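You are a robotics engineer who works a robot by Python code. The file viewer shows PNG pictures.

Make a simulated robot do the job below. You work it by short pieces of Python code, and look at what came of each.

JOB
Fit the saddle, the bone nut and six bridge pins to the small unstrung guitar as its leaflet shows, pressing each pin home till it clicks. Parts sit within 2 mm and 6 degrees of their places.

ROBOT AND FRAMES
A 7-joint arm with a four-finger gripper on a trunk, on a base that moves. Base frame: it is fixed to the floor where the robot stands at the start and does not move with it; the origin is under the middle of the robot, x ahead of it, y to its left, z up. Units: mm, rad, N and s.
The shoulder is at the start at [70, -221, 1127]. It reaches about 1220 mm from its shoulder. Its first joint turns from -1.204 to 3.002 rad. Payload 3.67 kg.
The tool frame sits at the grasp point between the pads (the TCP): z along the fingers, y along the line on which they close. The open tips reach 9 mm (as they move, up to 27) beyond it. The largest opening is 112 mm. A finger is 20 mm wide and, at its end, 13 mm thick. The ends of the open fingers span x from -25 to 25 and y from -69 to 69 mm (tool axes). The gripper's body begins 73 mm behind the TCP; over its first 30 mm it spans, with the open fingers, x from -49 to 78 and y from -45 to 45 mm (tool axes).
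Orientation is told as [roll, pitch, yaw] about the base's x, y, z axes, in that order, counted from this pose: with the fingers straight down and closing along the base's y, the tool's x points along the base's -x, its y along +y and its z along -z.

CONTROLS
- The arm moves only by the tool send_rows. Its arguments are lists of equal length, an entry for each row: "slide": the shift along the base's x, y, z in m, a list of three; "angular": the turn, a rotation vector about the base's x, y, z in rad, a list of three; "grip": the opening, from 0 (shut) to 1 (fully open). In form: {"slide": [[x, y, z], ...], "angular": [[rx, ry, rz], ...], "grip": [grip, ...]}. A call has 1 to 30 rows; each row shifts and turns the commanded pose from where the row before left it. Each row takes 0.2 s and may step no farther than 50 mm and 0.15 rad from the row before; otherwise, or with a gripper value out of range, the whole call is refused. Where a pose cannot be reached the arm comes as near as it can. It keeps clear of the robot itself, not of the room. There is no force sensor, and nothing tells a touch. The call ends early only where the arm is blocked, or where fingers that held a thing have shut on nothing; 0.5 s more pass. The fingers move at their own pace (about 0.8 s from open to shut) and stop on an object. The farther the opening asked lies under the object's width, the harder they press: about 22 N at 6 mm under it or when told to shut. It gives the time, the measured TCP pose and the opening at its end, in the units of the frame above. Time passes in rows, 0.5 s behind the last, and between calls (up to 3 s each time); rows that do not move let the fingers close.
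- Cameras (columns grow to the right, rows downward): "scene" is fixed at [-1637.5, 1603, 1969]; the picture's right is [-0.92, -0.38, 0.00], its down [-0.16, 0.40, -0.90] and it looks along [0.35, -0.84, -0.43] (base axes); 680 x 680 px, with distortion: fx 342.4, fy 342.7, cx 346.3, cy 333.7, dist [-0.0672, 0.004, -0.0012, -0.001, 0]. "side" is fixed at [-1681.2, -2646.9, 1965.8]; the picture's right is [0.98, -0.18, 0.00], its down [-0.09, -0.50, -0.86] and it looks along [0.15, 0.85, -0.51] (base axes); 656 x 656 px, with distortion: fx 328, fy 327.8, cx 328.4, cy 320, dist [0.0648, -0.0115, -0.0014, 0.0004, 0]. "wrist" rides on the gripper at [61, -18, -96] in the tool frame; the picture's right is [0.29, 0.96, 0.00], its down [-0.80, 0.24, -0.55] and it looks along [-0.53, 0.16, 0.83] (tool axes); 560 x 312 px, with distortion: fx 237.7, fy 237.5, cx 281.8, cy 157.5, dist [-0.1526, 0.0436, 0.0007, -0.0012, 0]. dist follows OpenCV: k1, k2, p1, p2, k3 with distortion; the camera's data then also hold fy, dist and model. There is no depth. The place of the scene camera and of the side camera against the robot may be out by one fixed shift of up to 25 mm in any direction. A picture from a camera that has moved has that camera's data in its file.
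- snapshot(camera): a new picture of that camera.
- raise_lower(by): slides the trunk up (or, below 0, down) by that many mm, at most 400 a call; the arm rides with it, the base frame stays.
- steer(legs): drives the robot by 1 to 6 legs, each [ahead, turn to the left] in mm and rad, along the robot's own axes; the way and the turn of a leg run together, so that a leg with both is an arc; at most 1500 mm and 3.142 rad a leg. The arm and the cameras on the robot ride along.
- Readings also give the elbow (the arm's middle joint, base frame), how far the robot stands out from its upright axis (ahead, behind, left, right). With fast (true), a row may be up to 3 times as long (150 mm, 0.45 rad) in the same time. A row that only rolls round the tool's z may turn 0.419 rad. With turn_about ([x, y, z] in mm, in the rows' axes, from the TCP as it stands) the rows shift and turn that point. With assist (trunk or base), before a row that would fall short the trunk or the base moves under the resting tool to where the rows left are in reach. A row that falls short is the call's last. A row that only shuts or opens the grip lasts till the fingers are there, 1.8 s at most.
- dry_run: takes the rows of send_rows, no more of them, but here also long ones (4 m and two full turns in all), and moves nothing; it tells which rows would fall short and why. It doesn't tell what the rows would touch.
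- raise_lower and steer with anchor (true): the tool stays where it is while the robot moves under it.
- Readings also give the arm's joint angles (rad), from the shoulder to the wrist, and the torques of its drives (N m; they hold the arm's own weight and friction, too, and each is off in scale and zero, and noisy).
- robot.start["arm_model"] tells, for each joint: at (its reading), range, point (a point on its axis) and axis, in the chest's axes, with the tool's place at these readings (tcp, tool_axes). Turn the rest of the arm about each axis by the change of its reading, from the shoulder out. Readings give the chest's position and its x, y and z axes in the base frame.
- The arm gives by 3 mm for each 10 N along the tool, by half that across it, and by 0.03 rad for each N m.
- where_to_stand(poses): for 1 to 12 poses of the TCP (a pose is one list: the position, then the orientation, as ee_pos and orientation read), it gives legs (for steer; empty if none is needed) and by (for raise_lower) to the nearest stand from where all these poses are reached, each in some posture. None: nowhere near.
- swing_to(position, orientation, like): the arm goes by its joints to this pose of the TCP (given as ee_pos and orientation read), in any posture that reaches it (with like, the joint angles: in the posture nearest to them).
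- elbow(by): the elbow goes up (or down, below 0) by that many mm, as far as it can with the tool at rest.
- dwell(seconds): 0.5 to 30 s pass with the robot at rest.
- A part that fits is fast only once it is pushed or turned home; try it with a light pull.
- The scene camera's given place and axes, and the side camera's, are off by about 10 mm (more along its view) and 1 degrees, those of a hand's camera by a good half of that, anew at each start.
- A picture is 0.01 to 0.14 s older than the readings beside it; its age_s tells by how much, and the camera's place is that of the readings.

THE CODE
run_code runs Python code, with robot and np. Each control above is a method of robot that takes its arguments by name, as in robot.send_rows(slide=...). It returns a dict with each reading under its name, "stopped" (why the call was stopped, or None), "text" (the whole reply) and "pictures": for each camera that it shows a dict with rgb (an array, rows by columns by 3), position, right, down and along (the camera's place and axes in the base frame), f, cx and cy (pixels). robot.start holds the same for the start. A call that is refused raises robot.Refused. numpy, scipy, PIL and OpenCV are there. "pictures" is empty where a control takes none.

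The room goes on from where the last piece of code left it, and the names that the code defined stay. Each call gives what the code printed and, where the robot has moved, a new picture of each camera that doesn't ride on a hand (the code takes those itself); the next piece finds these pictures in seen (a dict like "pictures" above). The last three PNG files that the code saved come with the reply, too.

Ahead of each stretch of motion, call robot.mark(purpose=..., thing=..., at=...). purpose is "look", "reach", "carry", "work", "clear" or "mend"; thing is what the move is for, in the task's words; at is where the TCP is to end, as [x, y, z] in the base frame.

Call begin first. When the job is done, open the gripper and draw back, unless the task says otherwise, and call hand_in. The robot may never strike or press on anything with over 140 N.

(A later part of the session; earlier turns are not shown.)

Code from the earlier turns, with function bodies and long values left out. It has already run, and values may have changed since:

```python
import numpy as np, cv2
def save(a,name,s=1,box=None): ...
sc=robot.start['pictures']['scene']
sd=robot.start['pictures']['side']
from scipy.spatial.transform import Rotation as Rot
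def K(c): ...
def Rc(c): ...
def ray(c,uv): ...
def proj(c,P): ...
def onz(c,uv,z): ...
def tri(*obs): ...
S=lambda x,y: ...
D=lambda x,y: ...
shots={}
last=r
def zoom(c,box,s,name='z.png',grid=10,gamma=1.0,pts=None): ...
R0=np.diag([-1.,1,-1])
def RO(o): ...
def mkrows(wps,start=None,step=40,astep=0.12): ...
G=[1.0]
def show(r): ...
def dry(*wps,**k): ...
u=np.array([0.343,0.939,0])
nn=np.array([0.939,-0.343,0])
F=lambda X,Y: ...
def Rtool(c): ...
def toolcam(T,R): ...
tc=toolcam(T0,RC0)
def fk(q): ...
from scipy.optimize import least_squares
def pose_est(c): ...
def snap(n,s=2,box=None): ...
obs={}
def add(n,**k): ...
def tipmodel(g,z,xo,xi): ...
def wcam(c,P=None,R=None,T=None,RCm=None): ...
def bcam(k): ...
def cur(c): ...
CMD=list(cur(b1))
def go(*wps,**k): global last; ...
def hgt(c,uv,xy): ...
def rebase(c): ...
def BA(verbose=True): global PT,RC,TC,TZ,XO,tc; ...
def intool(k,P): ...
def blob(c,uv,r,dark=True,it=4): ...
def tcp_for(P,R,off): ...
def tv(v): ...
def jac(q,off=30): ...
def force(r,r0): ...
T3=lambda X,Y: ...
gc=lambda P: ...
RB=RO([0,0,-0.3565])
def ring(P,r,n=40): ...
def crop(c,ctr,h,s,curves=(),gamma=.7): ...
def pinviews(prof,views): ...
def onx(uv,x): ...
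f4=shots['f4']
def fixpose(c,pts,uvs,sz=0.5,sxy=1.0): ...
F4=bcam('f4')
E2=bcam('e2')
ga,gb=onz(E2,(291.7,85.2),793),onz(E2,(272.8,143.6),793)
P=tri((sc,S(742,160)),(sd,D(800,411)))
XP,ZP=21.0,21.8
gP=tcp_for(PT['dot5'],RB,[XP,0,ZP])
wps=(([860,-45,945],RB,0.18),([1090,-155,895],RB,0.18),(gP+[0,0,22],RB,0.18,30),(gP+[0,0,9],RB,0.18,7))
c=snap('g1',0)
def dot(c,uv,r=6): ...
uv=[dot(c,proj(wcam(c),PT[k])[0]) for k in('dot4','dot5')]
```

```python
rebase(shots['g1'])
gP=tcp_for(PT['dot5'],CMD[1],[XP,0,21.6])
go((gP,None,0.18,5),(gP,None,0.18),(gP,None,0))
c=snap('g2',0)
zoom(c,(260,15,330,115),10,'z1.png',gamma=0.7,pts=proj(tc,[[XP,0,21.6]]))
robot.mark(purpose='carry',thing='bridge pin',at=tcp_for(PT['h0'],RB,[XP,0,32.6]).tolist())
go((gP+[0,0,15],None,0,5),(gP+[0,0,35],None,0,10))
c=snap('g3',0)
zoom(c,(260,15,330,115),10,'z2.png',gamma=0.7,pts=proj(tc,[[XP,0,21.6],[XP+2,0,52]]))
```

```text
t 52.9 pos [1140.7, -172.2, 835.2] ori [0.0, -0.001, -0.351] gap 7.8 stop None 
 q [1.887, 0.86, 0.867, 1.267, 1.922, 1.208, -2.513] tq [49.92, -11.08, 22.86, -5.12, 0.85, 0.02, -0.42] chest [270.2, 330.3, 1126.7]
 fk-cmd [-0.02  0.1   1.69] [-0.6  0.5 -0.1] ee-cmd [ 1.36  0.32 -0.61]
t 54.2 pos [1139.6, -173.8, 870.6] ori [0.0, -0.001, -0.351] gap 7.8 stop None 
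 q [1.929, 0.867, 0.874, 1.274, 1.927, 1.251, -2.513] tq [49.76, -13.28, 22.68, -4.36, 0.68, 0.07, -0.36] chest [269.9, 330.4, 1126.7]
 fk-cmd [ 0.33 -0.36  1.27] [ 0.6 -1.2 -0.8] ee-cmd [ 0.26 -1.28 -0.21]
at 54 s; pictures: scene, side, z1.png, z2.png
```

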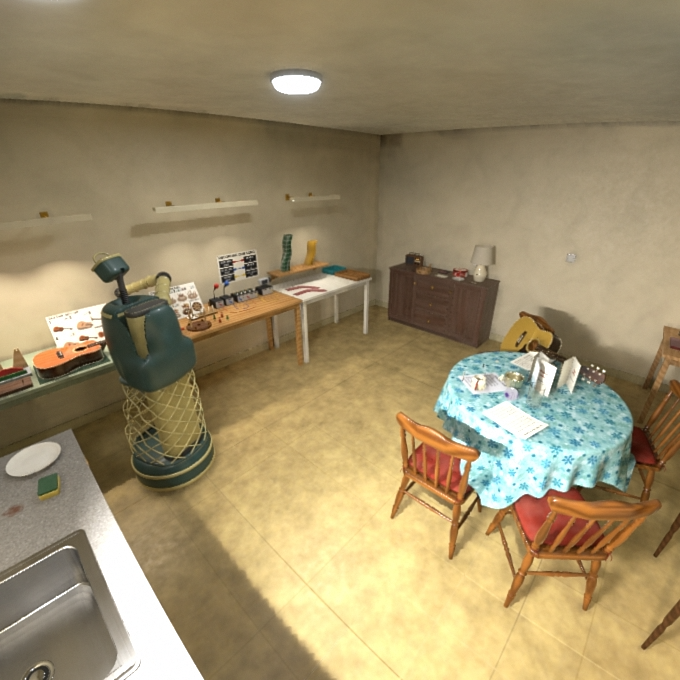

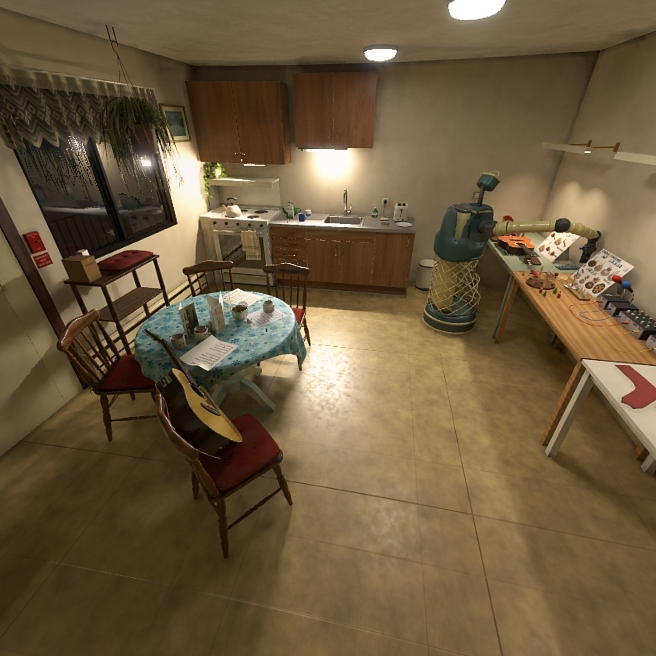

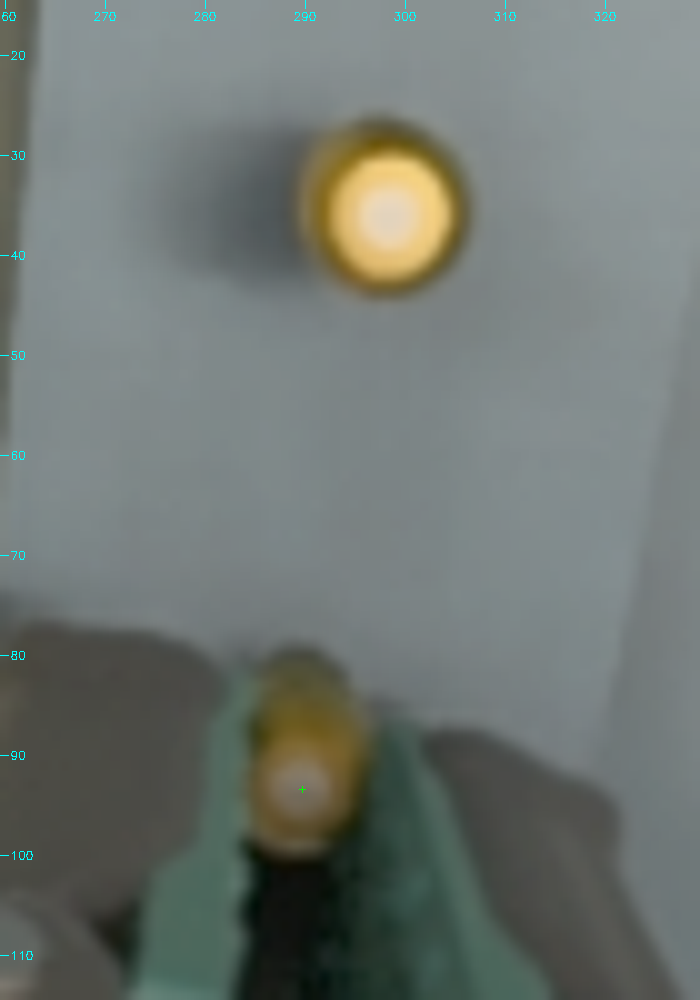

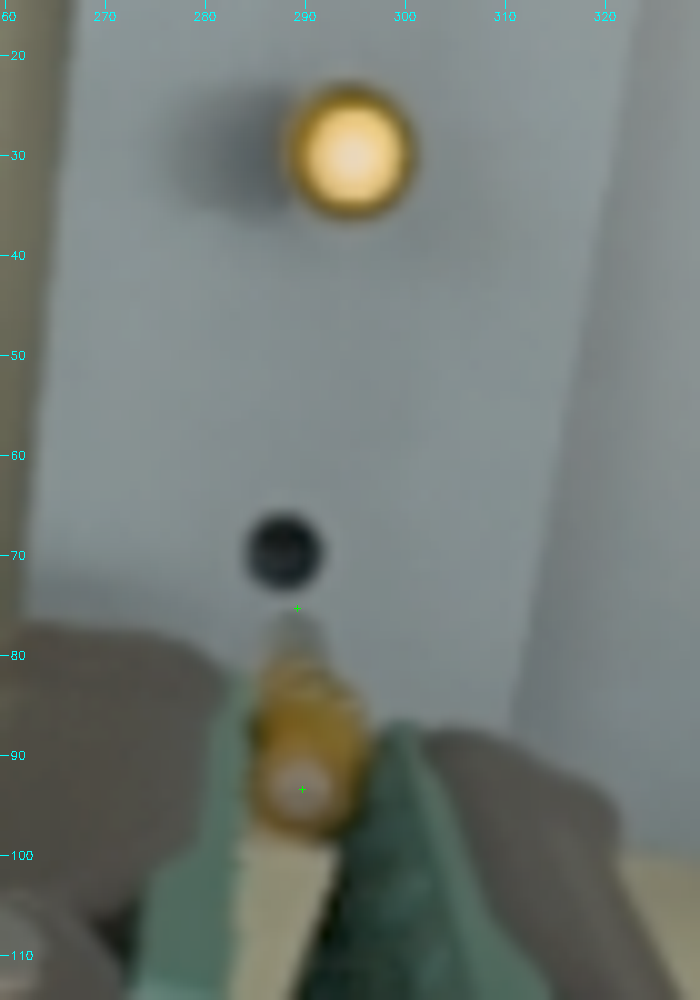

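```python
def carry(i,zh=63):
    tH=tcp_for(PT['h%d'%i],RB,[XP,0,zh])
    p=CMD[0];a=p+(np.array([975,-60,975])-p)*[.6,.5,.75]
    go((a,RB,0,45),([950,20,985],RB,0,45),(tH+[-4,-60,40],RB,0,45),(tH+[0,0,12],RB,0,25),(tH,RB,0,6))
rebase(shots['g3'])
carry(0)
c=snap('h1',0);print(c['P'])
def bview(k,name='z1.png',fixed=False,extra=()):
    c=shots[k];w_=bcam(k) if fixed else wcam(c)
    zoom(c,(235,0,345,110),10,name,gamma=0.55,pts=proj(w_,[PT[n] for n in('brL','brR','slN','h0','h1','h2','h3','h4','h5')]+list(extra)))
bview('h1')
```

```text
t 59.2 pos [960.1, 506.3, 938.1] ori [-0.003, -0.001, -0.363] gap 7.8 stop None 
 q [2.007, 0.129, 1.101, 1.644, 2.009, 1.171, -1.454] tq [51.51, 10.21, 23.21, -6.1, 1.1, 0.07, -0.46] chest [270.1, 331.2, 1126.7]
 fk-cmd [-0.79  0.09  0.29] [-2.7 -0.7 -4. ] ee-cmd [-0.55  0.4   1.17]
[960.33 506.11 936.66]
at 59 s; pictures: scene, side, z1.png
```

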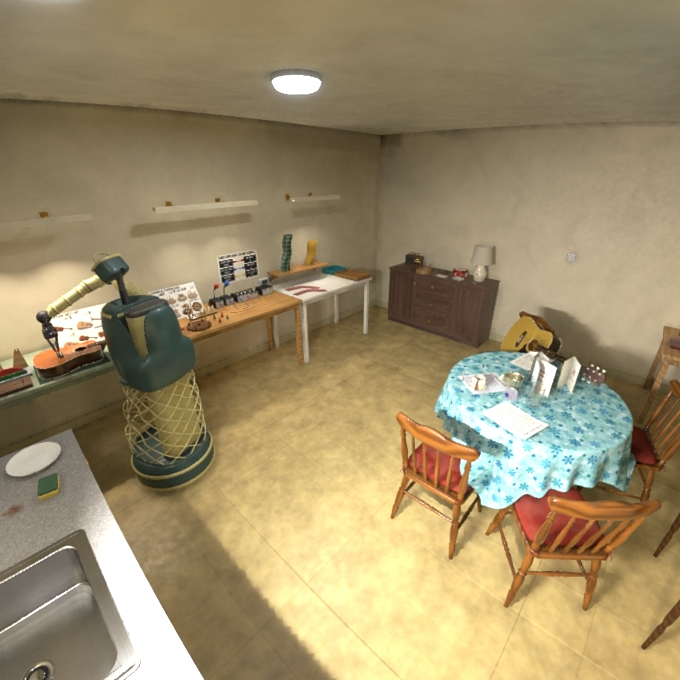

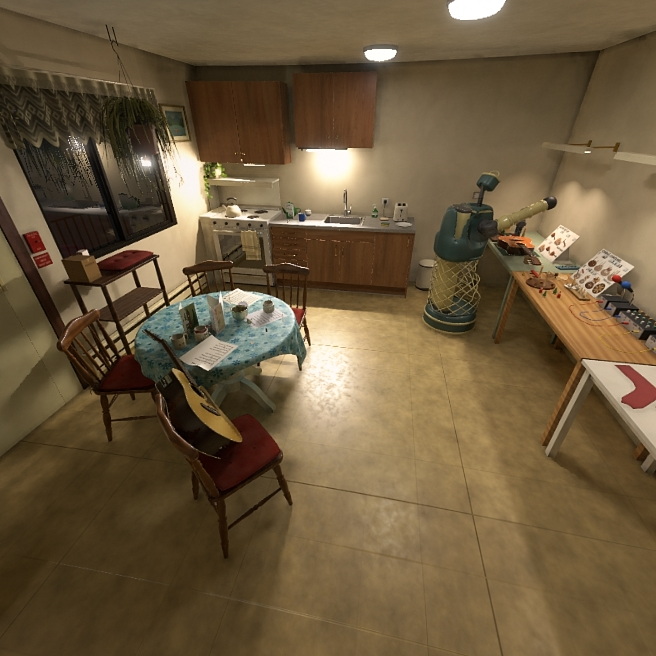

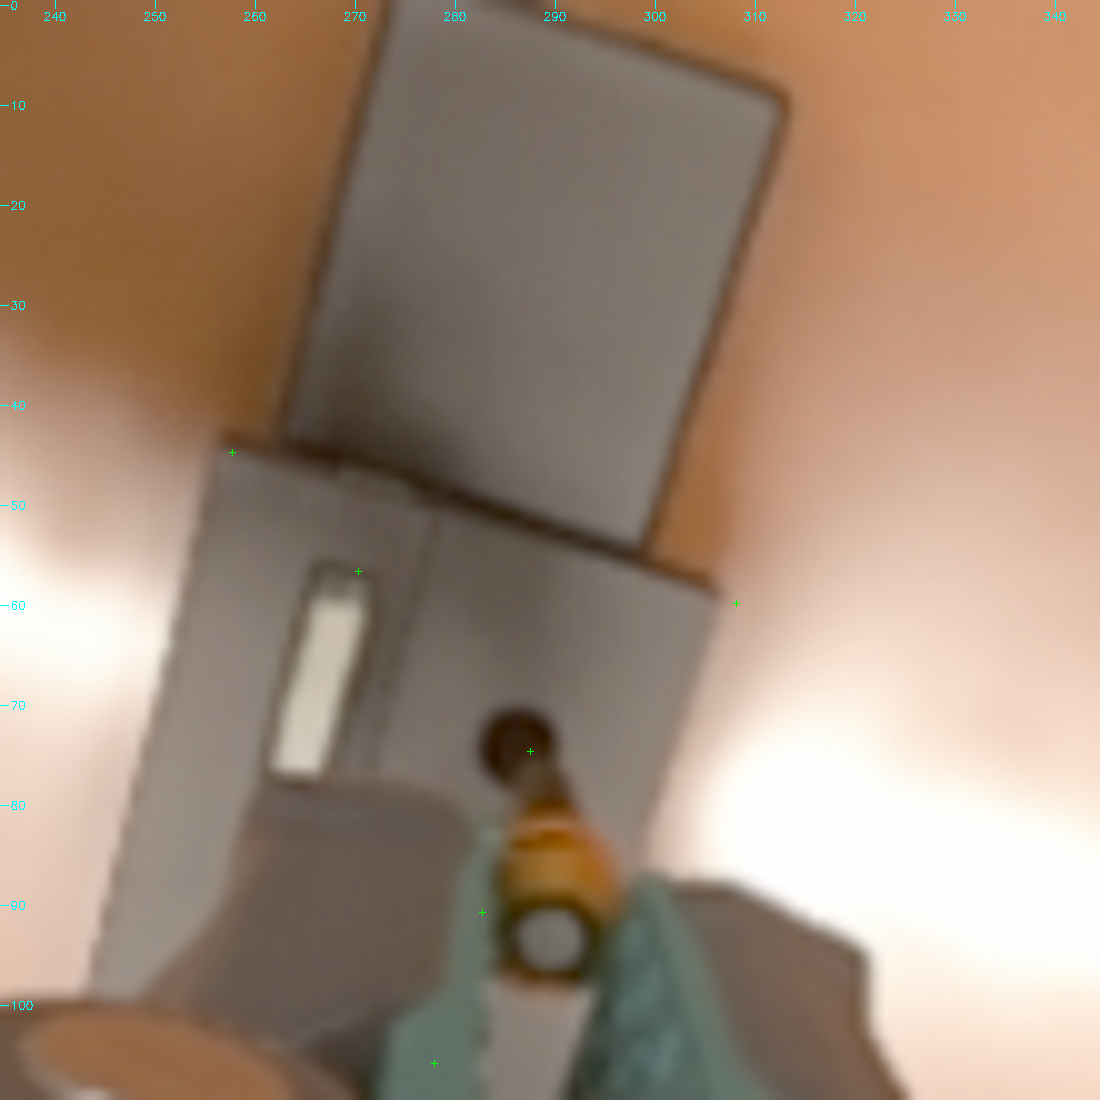

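```python
c=shots['h1']
fixpose(c,[PT['h0'],PT['brR'],PT['brL'],PT['slN']],[(286.4,74.3),(306.8,59.2),(256.5,43.9),(269,56.1)]);print(intool('h1',PT['h0']))
rebase(c)
tip=np.array([21.0,-0.1,51])
t=tcp_for(PT['h0'],CMD[1],tip)
go((t+[0,0,2.5],None,0,3.5))
c=snap('h2',0);print(c['P'])
c['Pb']=CMD[0].copy();c['Rb']=CMD[1].as_matrix()@R0
bview('h2',fixed=True)
```

```text
fix [0.42 0.8  0.  ] P [960.75 506.91 936.66] rpy [  -1.89   -1.03 -361.25] res [-0.07 -0.18  0.15  0.03 -0.09  0.22  0.05 -0.07]
[20.8  -0.97 62.72]
t 60.0 pos [961.6, 506.1, 928.0] ori [-0.003, -0.001, -0.363] gap 7.8 stop None 
 q [1.998, 0.127, 1.094, 1.642, 2.002, 1.161, -1.45] tq [51.22, 9.32, 23.27, -5.76, 0.98, 0.08, -0.27] chest [270.2, 331.0, 1126.7]
 fk-cmd [ 0.72 -0.27  1.23] [ 1.  -0.1 -3.3] ee-cmd [0.96 0.09 0.55]
[961.32 506.34 927.97]
at 60 s; pictures: scene, side, z1.png
```

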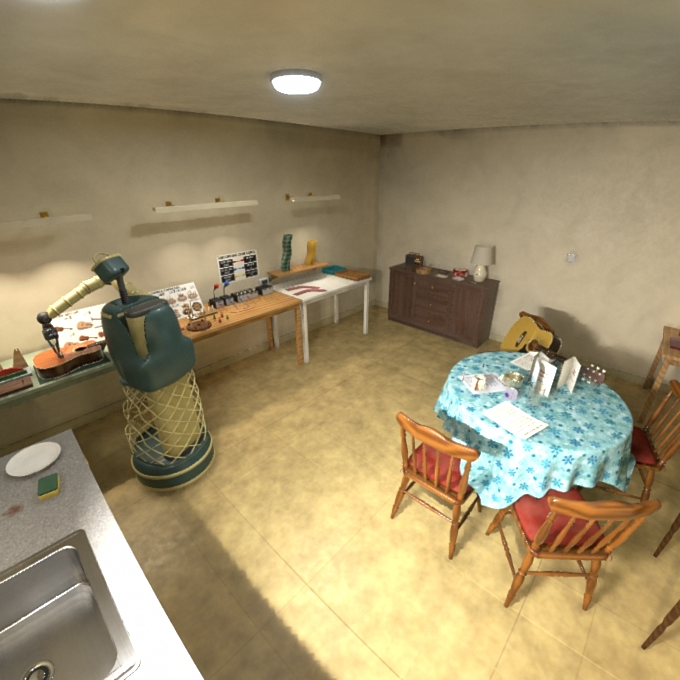

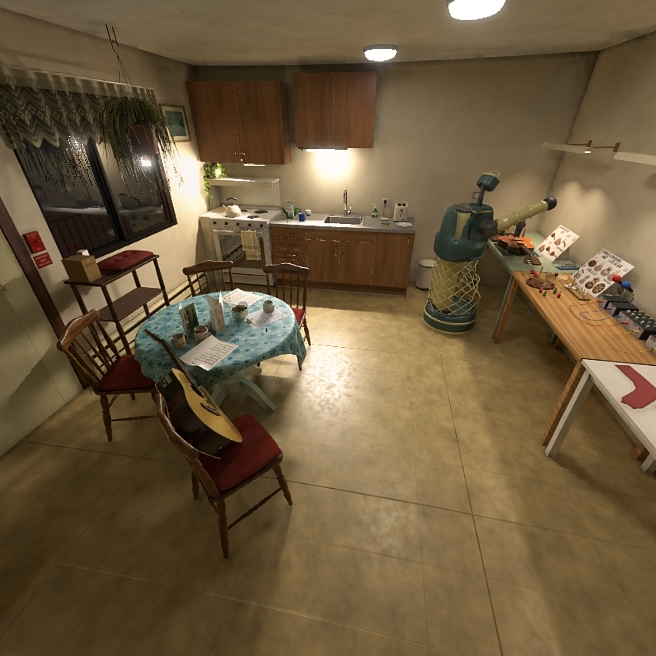

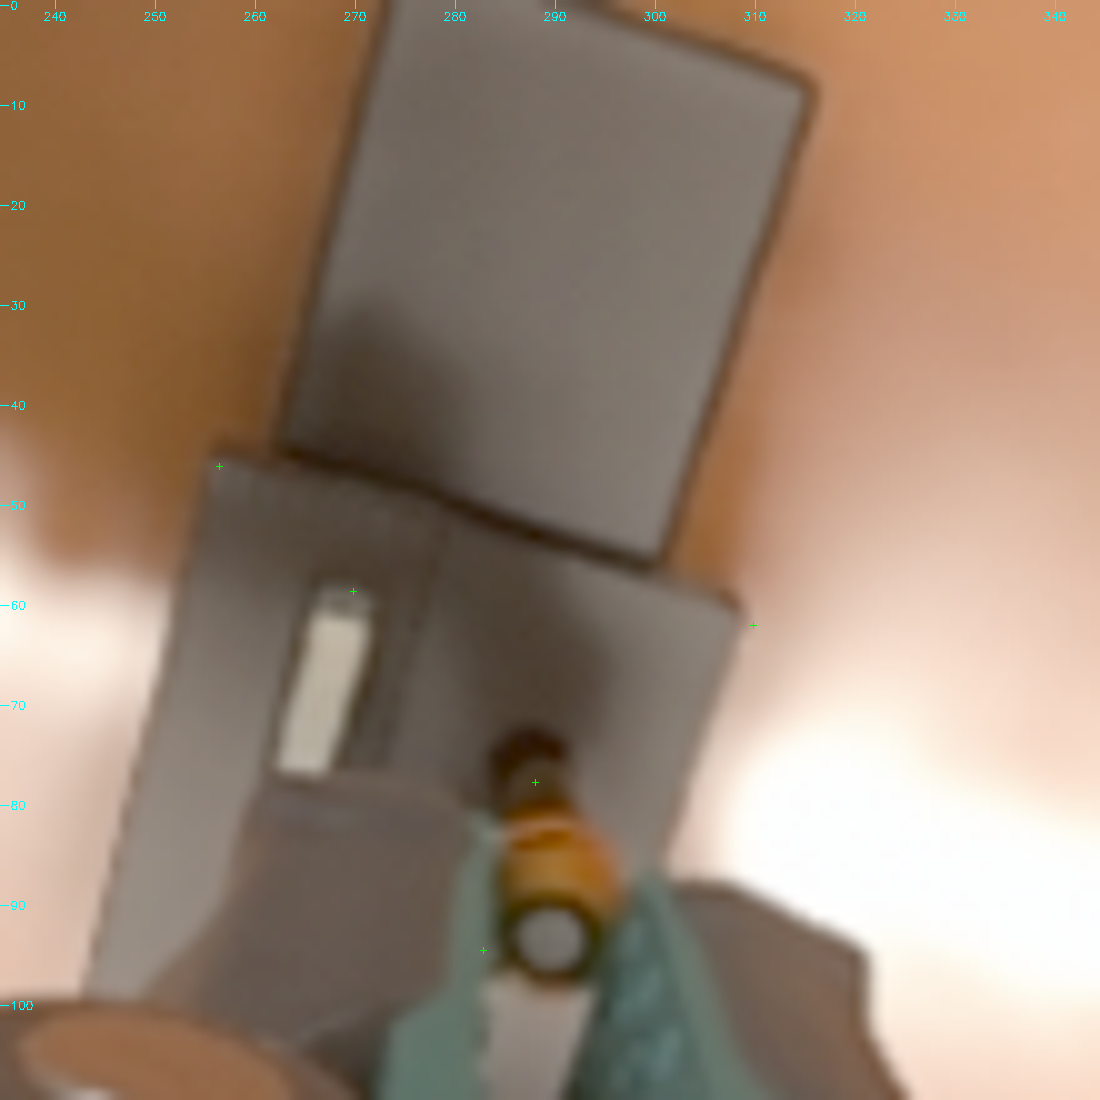

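```python
c=shots['h2']
fixpose(c,[PT['h0'],PT['brR'],PT['brL'],PT['slN']],[(287.6,76.5),(309.0,60.8),(255.8,44.9),(269.2,57.6)]);print(intool('h2',PT['h0']))
rebase(c);r0=last
t=tcp_for(PT['h0'],CMD[1],tip)
go((t+[0,0,2],None,0),(t+[0,0,-4],None,0,2),(t+[0,0,-9],None,0,2.5));print('F',force(last,r0))
c=snap('h3',0);print(c['P'])
c['Pb']=CMD[0].copy();c['Rb']=CMD[1].as_matrix()@R0
bview('h3',fixed=True)
```

```text
fix [-0.02 -0.08  0.02] P [961.3  506.27 928.  ] rpy [  -1.35   -0.59 -363.27] res [-0.18 -0.02  0.14  0.02  0.03  0.09 -0.   -0.09]
[21.5  -0.64 54.06]
t 61.6 pos [959.8, 504.3, 915.5] ori [-0.001, 0.0, -0.363] gap 7.8 stop None 
 q [1.986, 0.126, 1.087, 1.646, 1.99, 1.148, -1.445] tq [50.29, 7.83, 20.68, -7.13, 0.67, 0.15, -0.36] chest [270.0, 331.0, 1126.7]
 fk-cmd [-0.24 -0.61  1.3 ] [2.3 0.6 0. ] ee-cmd [-0.84 -1.63 -0.44]
F [-1.47  0.56  3.74]
[960.38 505.2  916.25]
at 62 s; pictures: scene, side, z1.png
```

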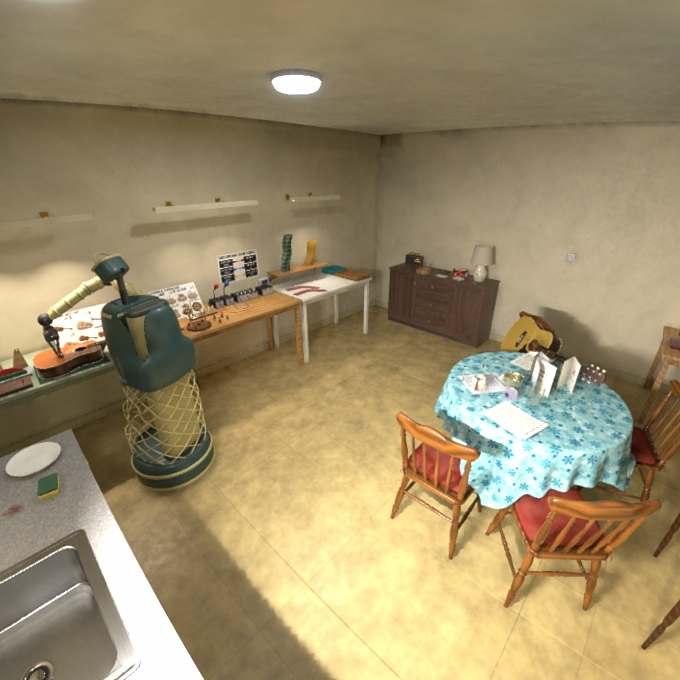

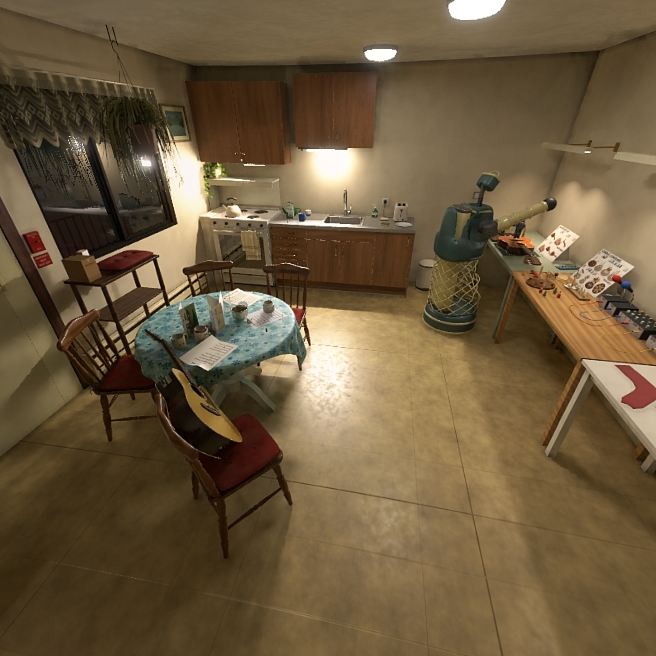

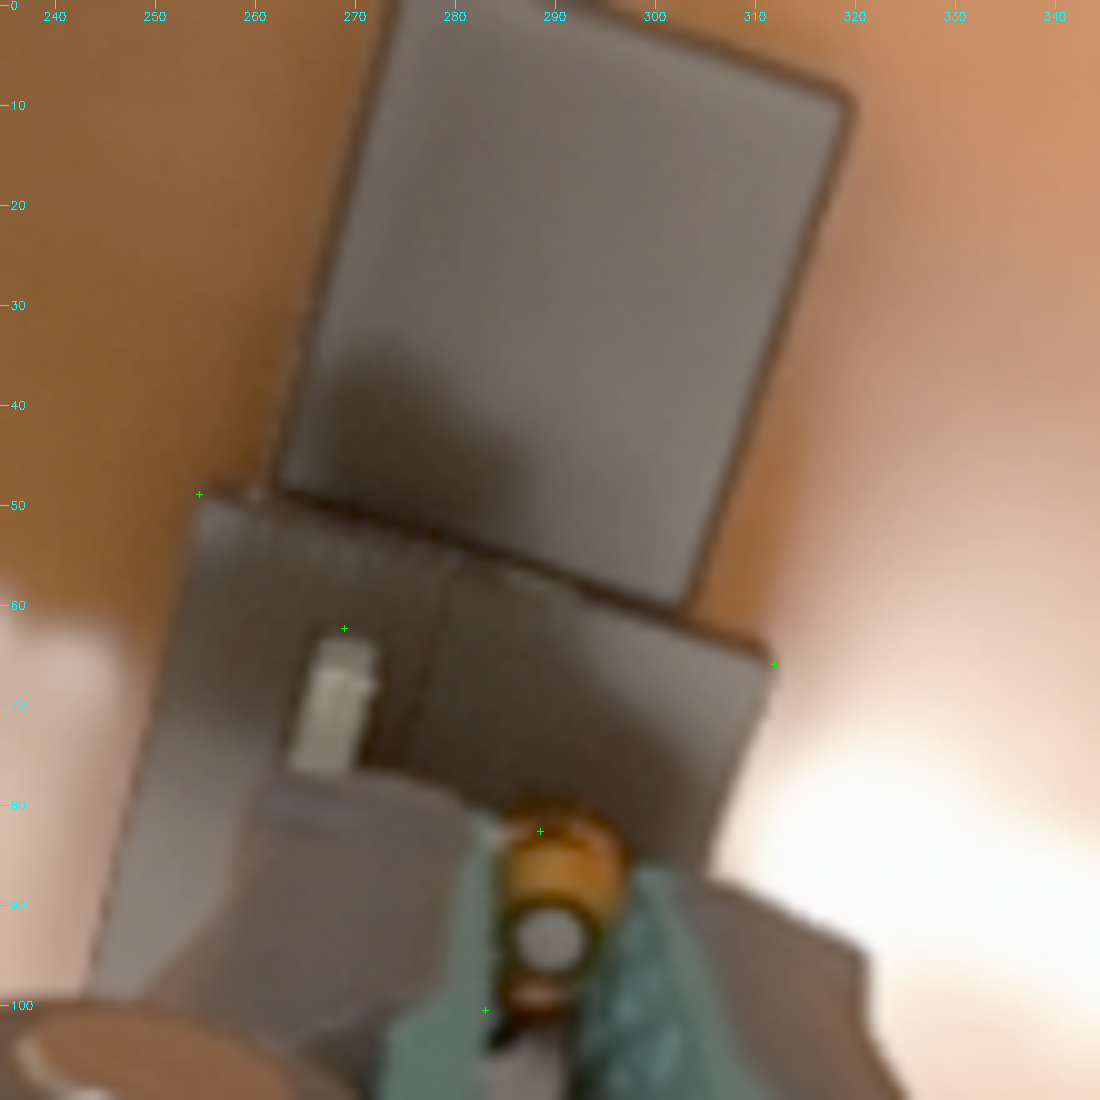

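```python
xy=t[:2].copy();Z=lambda z:np.r_[xy,z]
robot.mark(purpose='work',thing='bridge pin',at=Z(906).tolist())
for z,k in((908,'h4'),(903,'h5')):
    go((Z(z),None,0,2.6));f=force(last,r0);c=snap(k,0);print('F',f,c['P'],dot(c,(289.6,93.4),5))
    if f[2]>15:break
bview('h4','z1.png');bview(k,'z2.png')
```

```text
t 62.7 pos [960.8, 506.2, 910.7] ori [-0.003, 0.0, -0.363] gap 7.8 stop None 
 q [1.984, 0.119, 1.073, 1.644, 1.993, 1.136, -1.447] tq [47.89, 6.61, 19.57, -4.66, 0.93, 0.04, -0.44] chest [269.7, 330.9, 1126.8]
 fk-cmd [-0.21 -0.7   1.26] [-0.4  3.1 -0.1] ee-cmd [0.16 0.27 2.7 ]
F [-0.25 -0.12  7.53] [960.63 505.66 909.65] [289.73  93.47]
t 63.3 pos [959.1, 505.8, 910.1] ori [-0.003, -0.001, -0.363] gap 7.8 stop None 
 q [1.983, 0.119, 1.073, 1.642, 1.991, 1.136, -1.447] tq [39.05, 4.49, 14.15, -2.86, 0.88, -0.06, -0.45] chest [269.7, 332.0, 1126.6]
 fk-cmd [ 1.04 -0.77  6.02] [-0.2  1.4 -0.9] ee-cmd [-1.54 -0.13  7.1 ]
F [-0.61 -0.51 20.95] [960.32 505.74 909.56] [289.73  93.47]
at 63 s; pictures: scene, side, z1.png, z2.png
```

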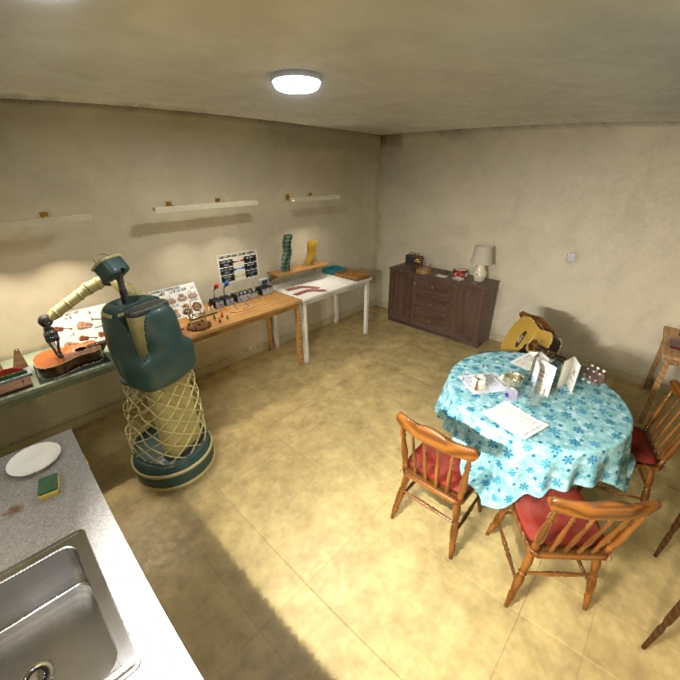

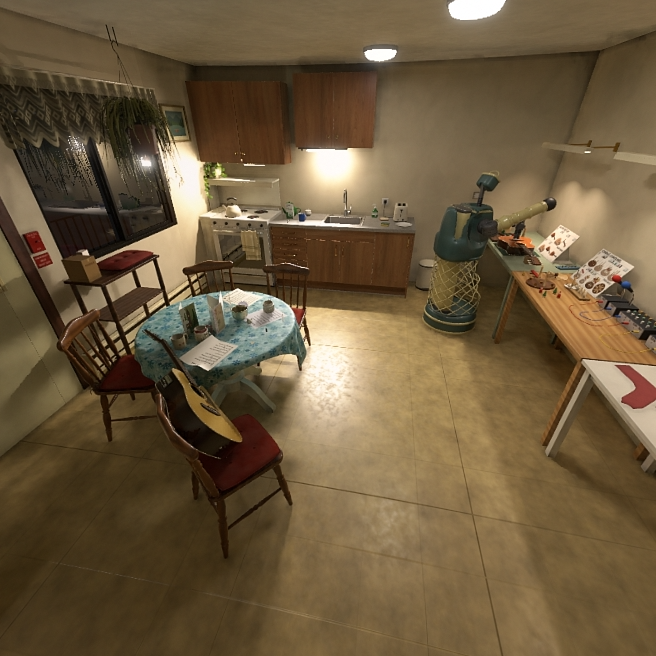

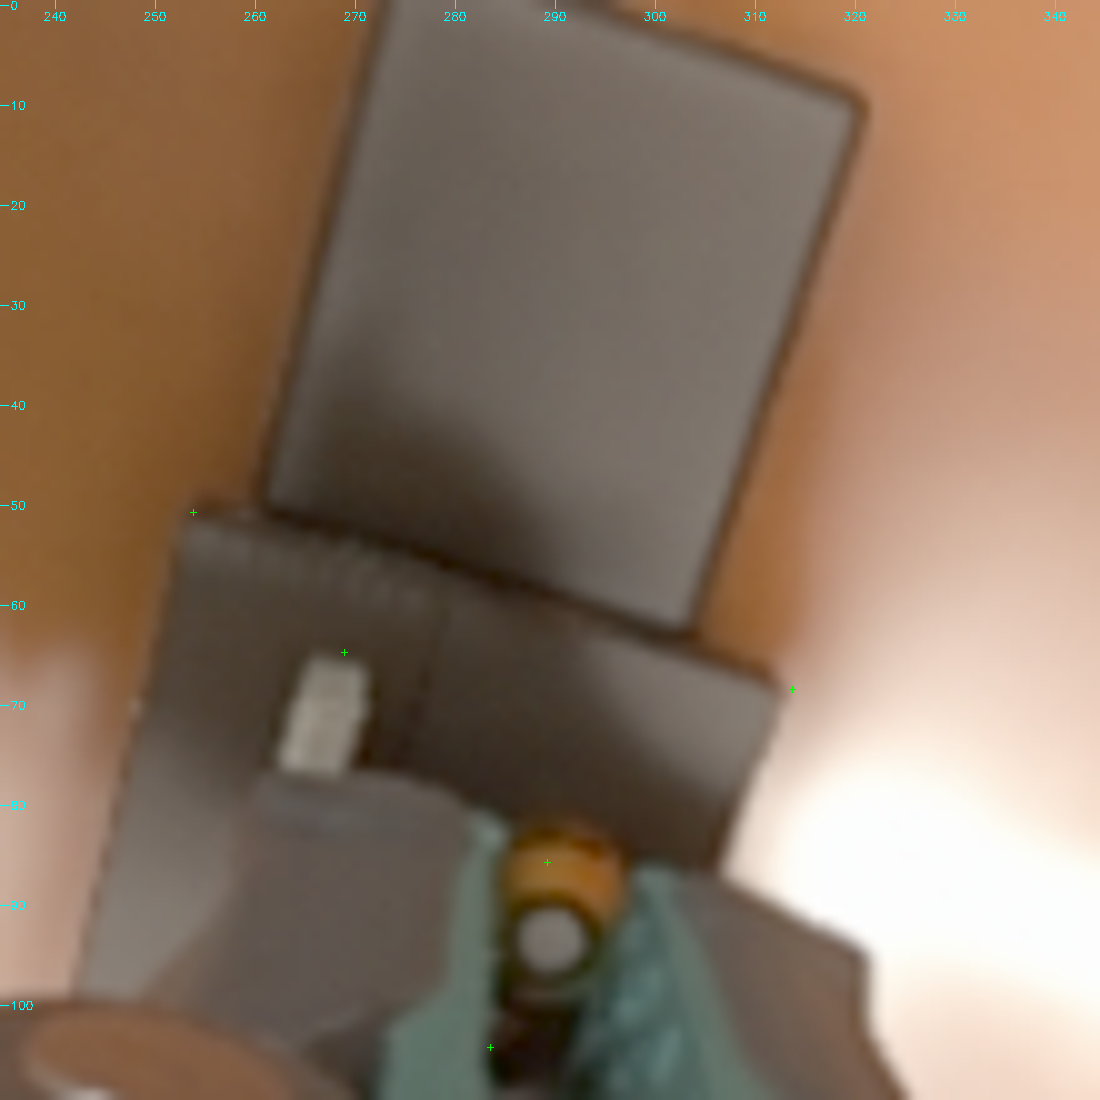

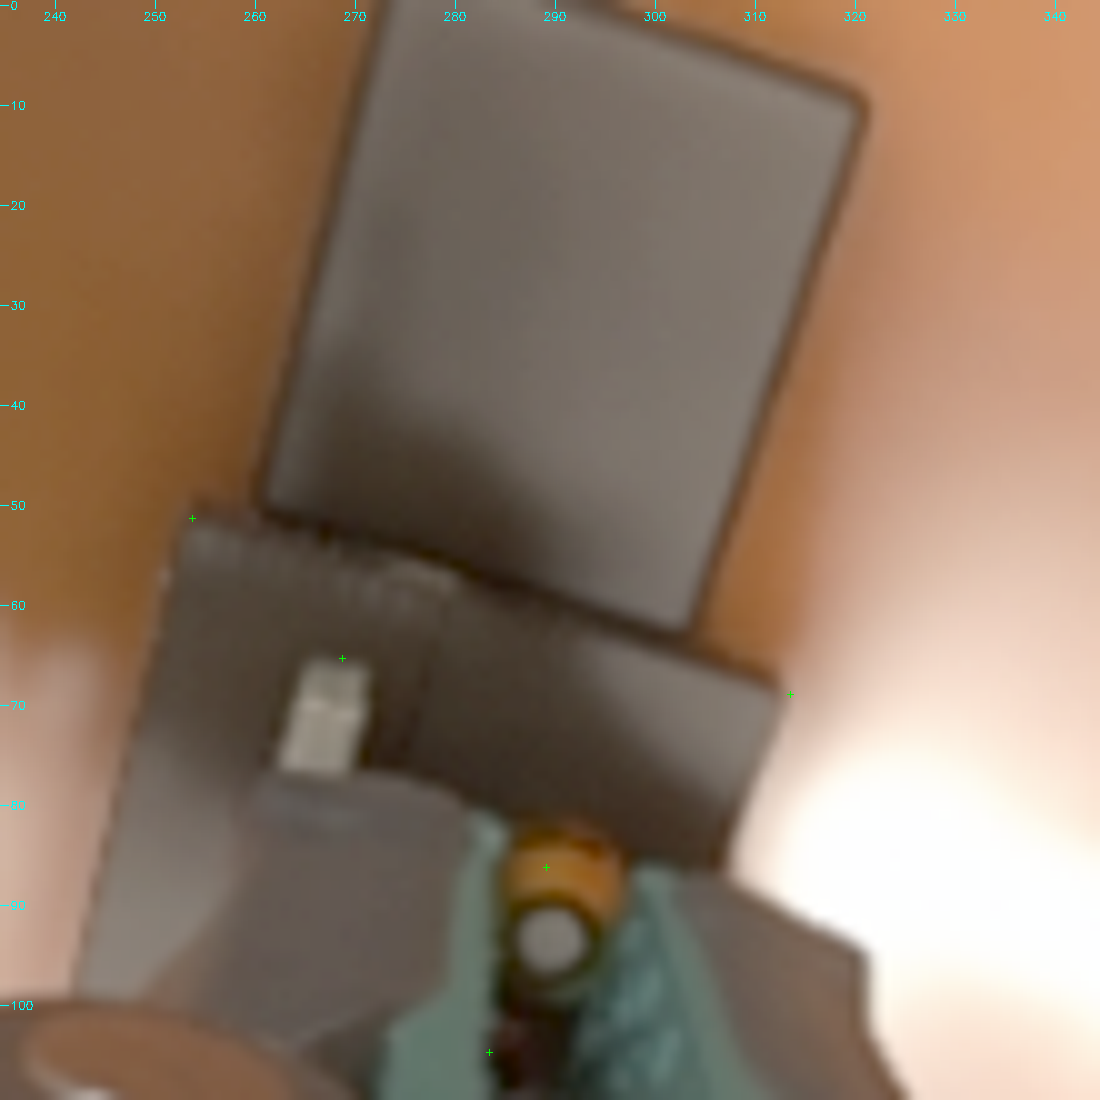

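```python
go((Z(898.5),None,0,2.3));f=force(last,r0);c=snap('h6',0);print('F',f,c['P'],dot(c,(289.6,93.4),5))
bview('h6','z1.png')
```

```text
t 63.9 pos [959.0, 505.8, 909.7] ori [-0.003, -0.003, -0.363] gap 7.8 stop None 
 q [1.984, 0.119, 1.072, 1.644, 1.988, 1.134, -1.445] tq [33.67, 1.92, 10.51, 0.92, 0.96, -0.05, -0.36] chest [269.5, 331.9, 1126.5]
 fk-cmd [ 1.   -0.95 10.33] [-0.4 -1.7 -0.4] ee-cmd [-1.64 -0.13 11.2 ]
F [ 0.13 -0.72 30.12] [960.29 505.64 908.69] [289.72  93.46]
at 64 s; pictures: scene, side, z1.png
```

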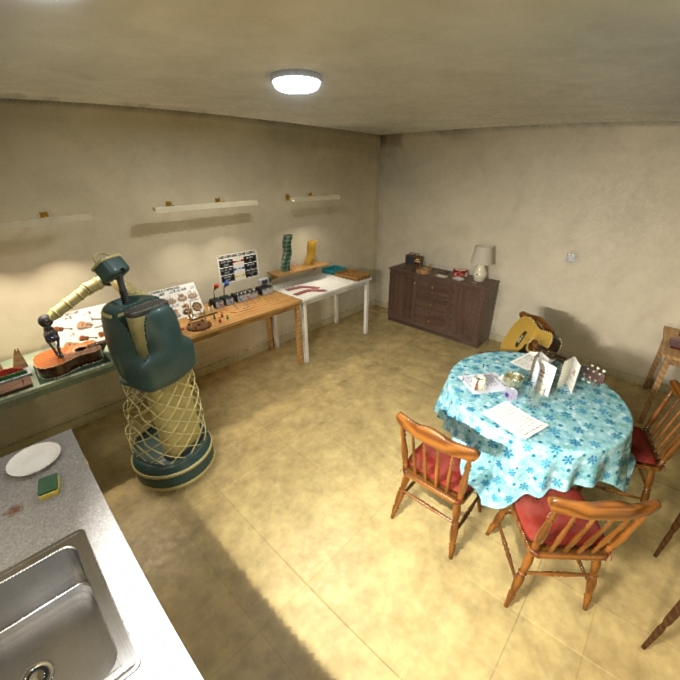

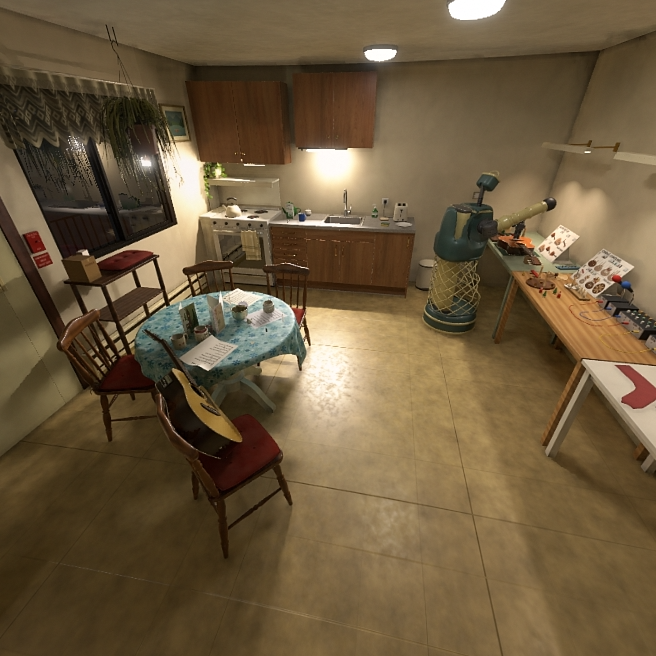

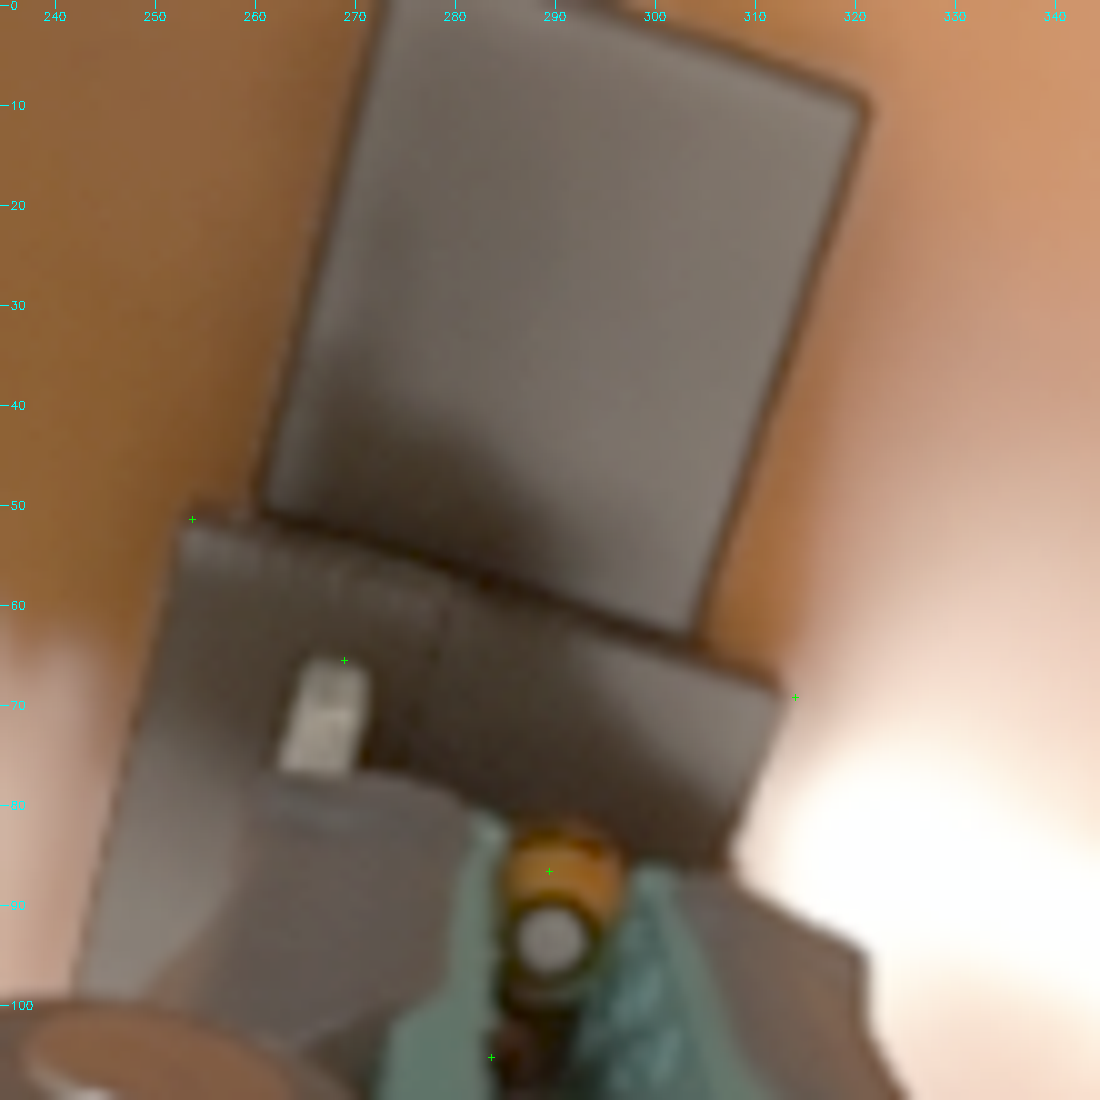

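```python
go((Z(912.3),None,0,3.5));f=force(last,r0);c=snap('h7',0);print('F',f,c['P'],dot(c,(289.6,93.4),5))
bview('h7','z1.png')
def ecc(k0,k1,box,mode=cv2.MOTION_AFFINE):
    x0,y0,x1,y1=box
    def pre(k):
        g=np.log(shots[k]['rgb'].astype(np.float32).mean(2)+12);return g-cv2.GaussianBlur(g,(0,0),2.5)
    W=np.array([[1,0,x0],[0,1,y0]],np.float32)
    cc,W=cv2.findTransformECC(pre(k0)[y0:y1,x0:x1].copy(),pre(k1),W,mode,(3,200,1e-6),None,3)
    ctr=np.array([(x1-x0)/2,(y1-y0)/2,1]);return round(cc,2),W@ctr-ctr[:2]-[x0,y0],round(float(np.sqrt(np.linalg.det(W[:,:2]))),4)
for k in('h3','h5','h6','h7'): print(k,ecc('h4',k,(245,2,330,74)),ecc('h4',k,(228,98,283,135),0),ecc('h4',k,(300,115,365,160),0),ecc('h4',k,(20,10,190,150)))
```

```text
t 65.0 pos [959.8, 506.0, 910.7] ori [-0.003, -0.003, -0.363] gap 7.8 stop None 
 q [1.988, 0.12, 1.075, 1.649, 1.988, 1.136, -1.442] tq [51.84, 9.5, 24.94, -5.94, 0.96, 0.15, -0.23] chest [269.2, 332.2, 1126.3]
 fk-cmd [-0.98 -0.58 -0.51] [-0.7 -3.2  1. ] ee-cmd [-0.84  0.07 -1.6 ]
F [ 0.25  0.   -2.59] [959.55 505.92 910.49] [289.66  93.48]
Traceback (most recent call last):
  File "code48", line 11, in <module>
    for k in('h3','h5','h6','h7'): print(k,ecc('h4',k,(245,2,330,74)),ecc('h4',k,(228,98,283,135),0),ecc('h4',k,(300,115,365,160),0),ecc('h4',k,(20,10,190,150)))
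                                                                                                                                     ~~~^^^^^^^^^^^^^^^^^^^^^^^^
  File "code48", line 9, in ecc
    cc,W=cv2.findTransformECC(pre(k0)[y0:y1,x0:x1].copy(),pre(k1),W,mode,(3,200,1e-6),None,3)
         ~~~~~~~~~~~~~~~~~~~~^^^^^^^^^^^^^^^^^^^^^^^^^^^^^^^^^^^^^^^^^^^^^^^^^^^^^^^^^^^^^^^^
cv2.error: OpenCV(4.12.0) /io/opencv/modules/video/src/ecc.cpp:589: error: (-7:Iterations do not converge) The algorithm stopped before its convergence. The correlation is going to be minimized. Images may be uncorrelated or non-overlapped in function 'findTransformECC'
at 65 s; pictures: scene, side, z1.png
```

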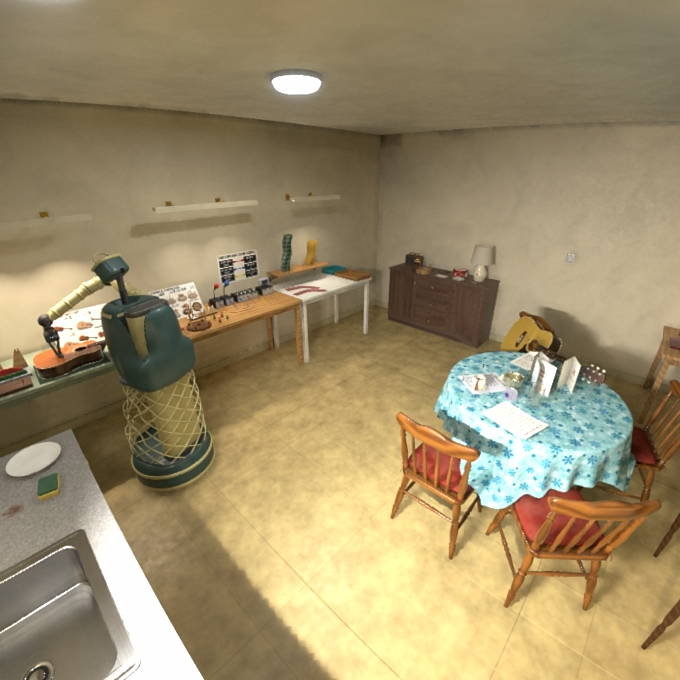

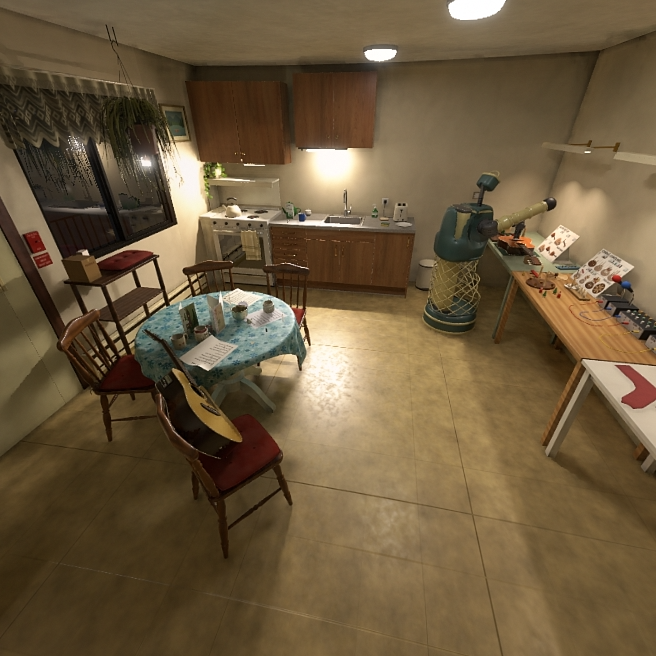

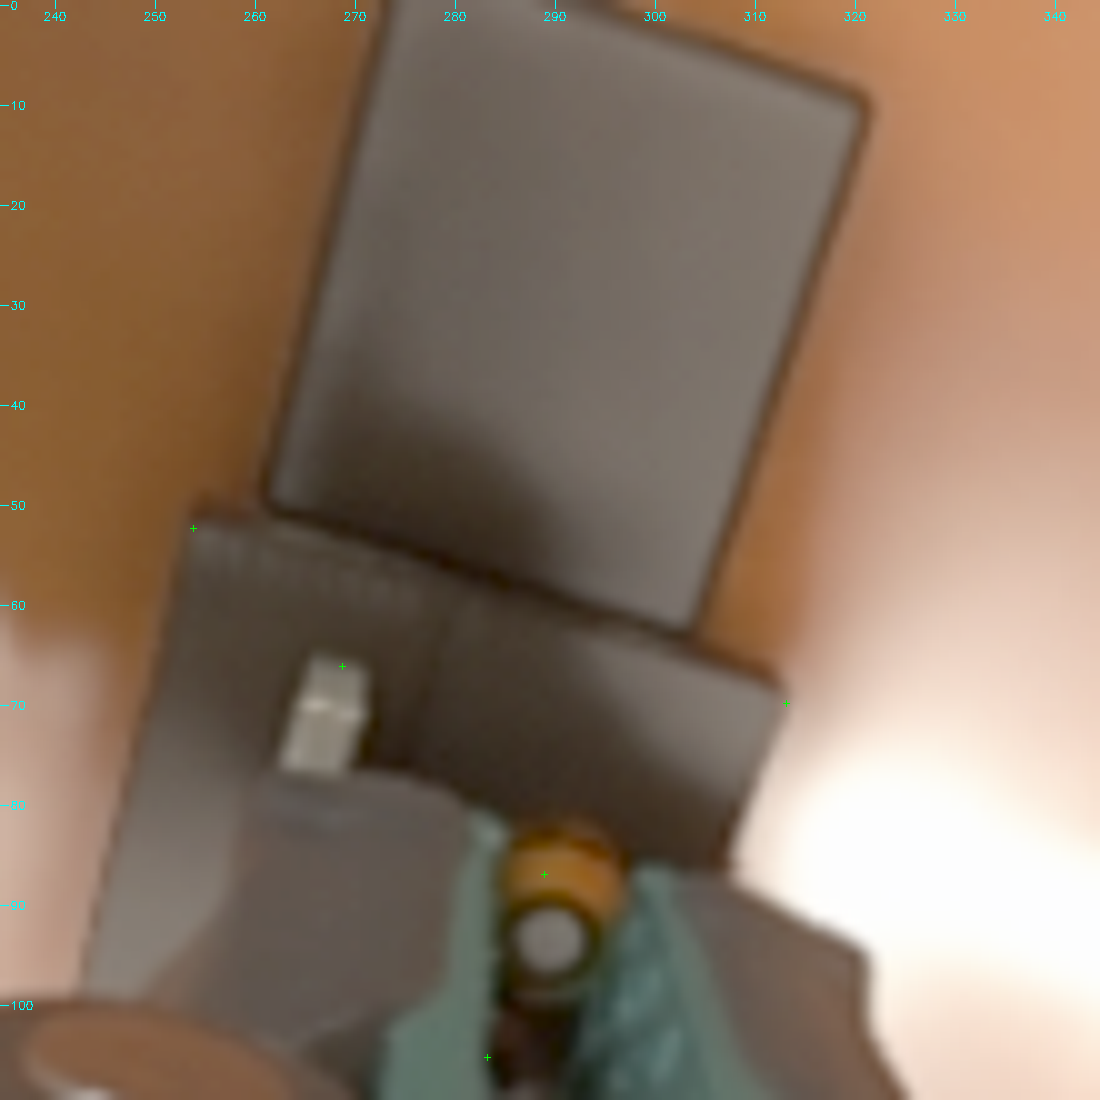

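```python
from scipy.ndimage import map_coordinates
save(shots['h7']['rgb'],'z1.png',2.5)
a=shots['h4']['rgb'].astype(float);b=shots['h7']['rgb'].astype(float)
save(np.clip(128+3*(b-a),0,255).astype(np.uint8),'z2.png',2.5)
b=shots['h6']['rgb'].astype(float)
save(np.clip(128+3*(b-a),0,255).astype(np.uint8),'z3.png',2.5)
for k in('h3','h5','h6','h7'): print(k,ecc('h4',k,(245,2,330,74)),ecc('h4',k,(228,98,283,135),0),ecc('h4',k,(300,115,365,160),0))
```

```text
h3 (0.94, array([ 0.29, -1.23]), 0.9582) (0.97, array([ 0.04, -0.02]), 1.0) (0.99, array([-0.03, -0.04]), 1.0)
h5 (0.97, array([0.05, 0.1 ]), 1.005) (0.97, array([-0.12,  0.03]), 1.0) (0.99, array([-0.04, -0.03]), 1.0)
h6 (0.98, array([0.09, 0.3 ]), 1.0091) (0.96, array([-0.12,  0.04]), 1.0) (0.99, array([-0.08, -0.05]), 1.0)
h7 (0.97, array([0.39, 0.03]), 1.0008) (0.99, array([-0.01,  0.03]), 1.0) (1.0, array([ 0.02, -0.01]), 1.0)
at 65 s; pictures: z1.png, z2.png, z3.png
```

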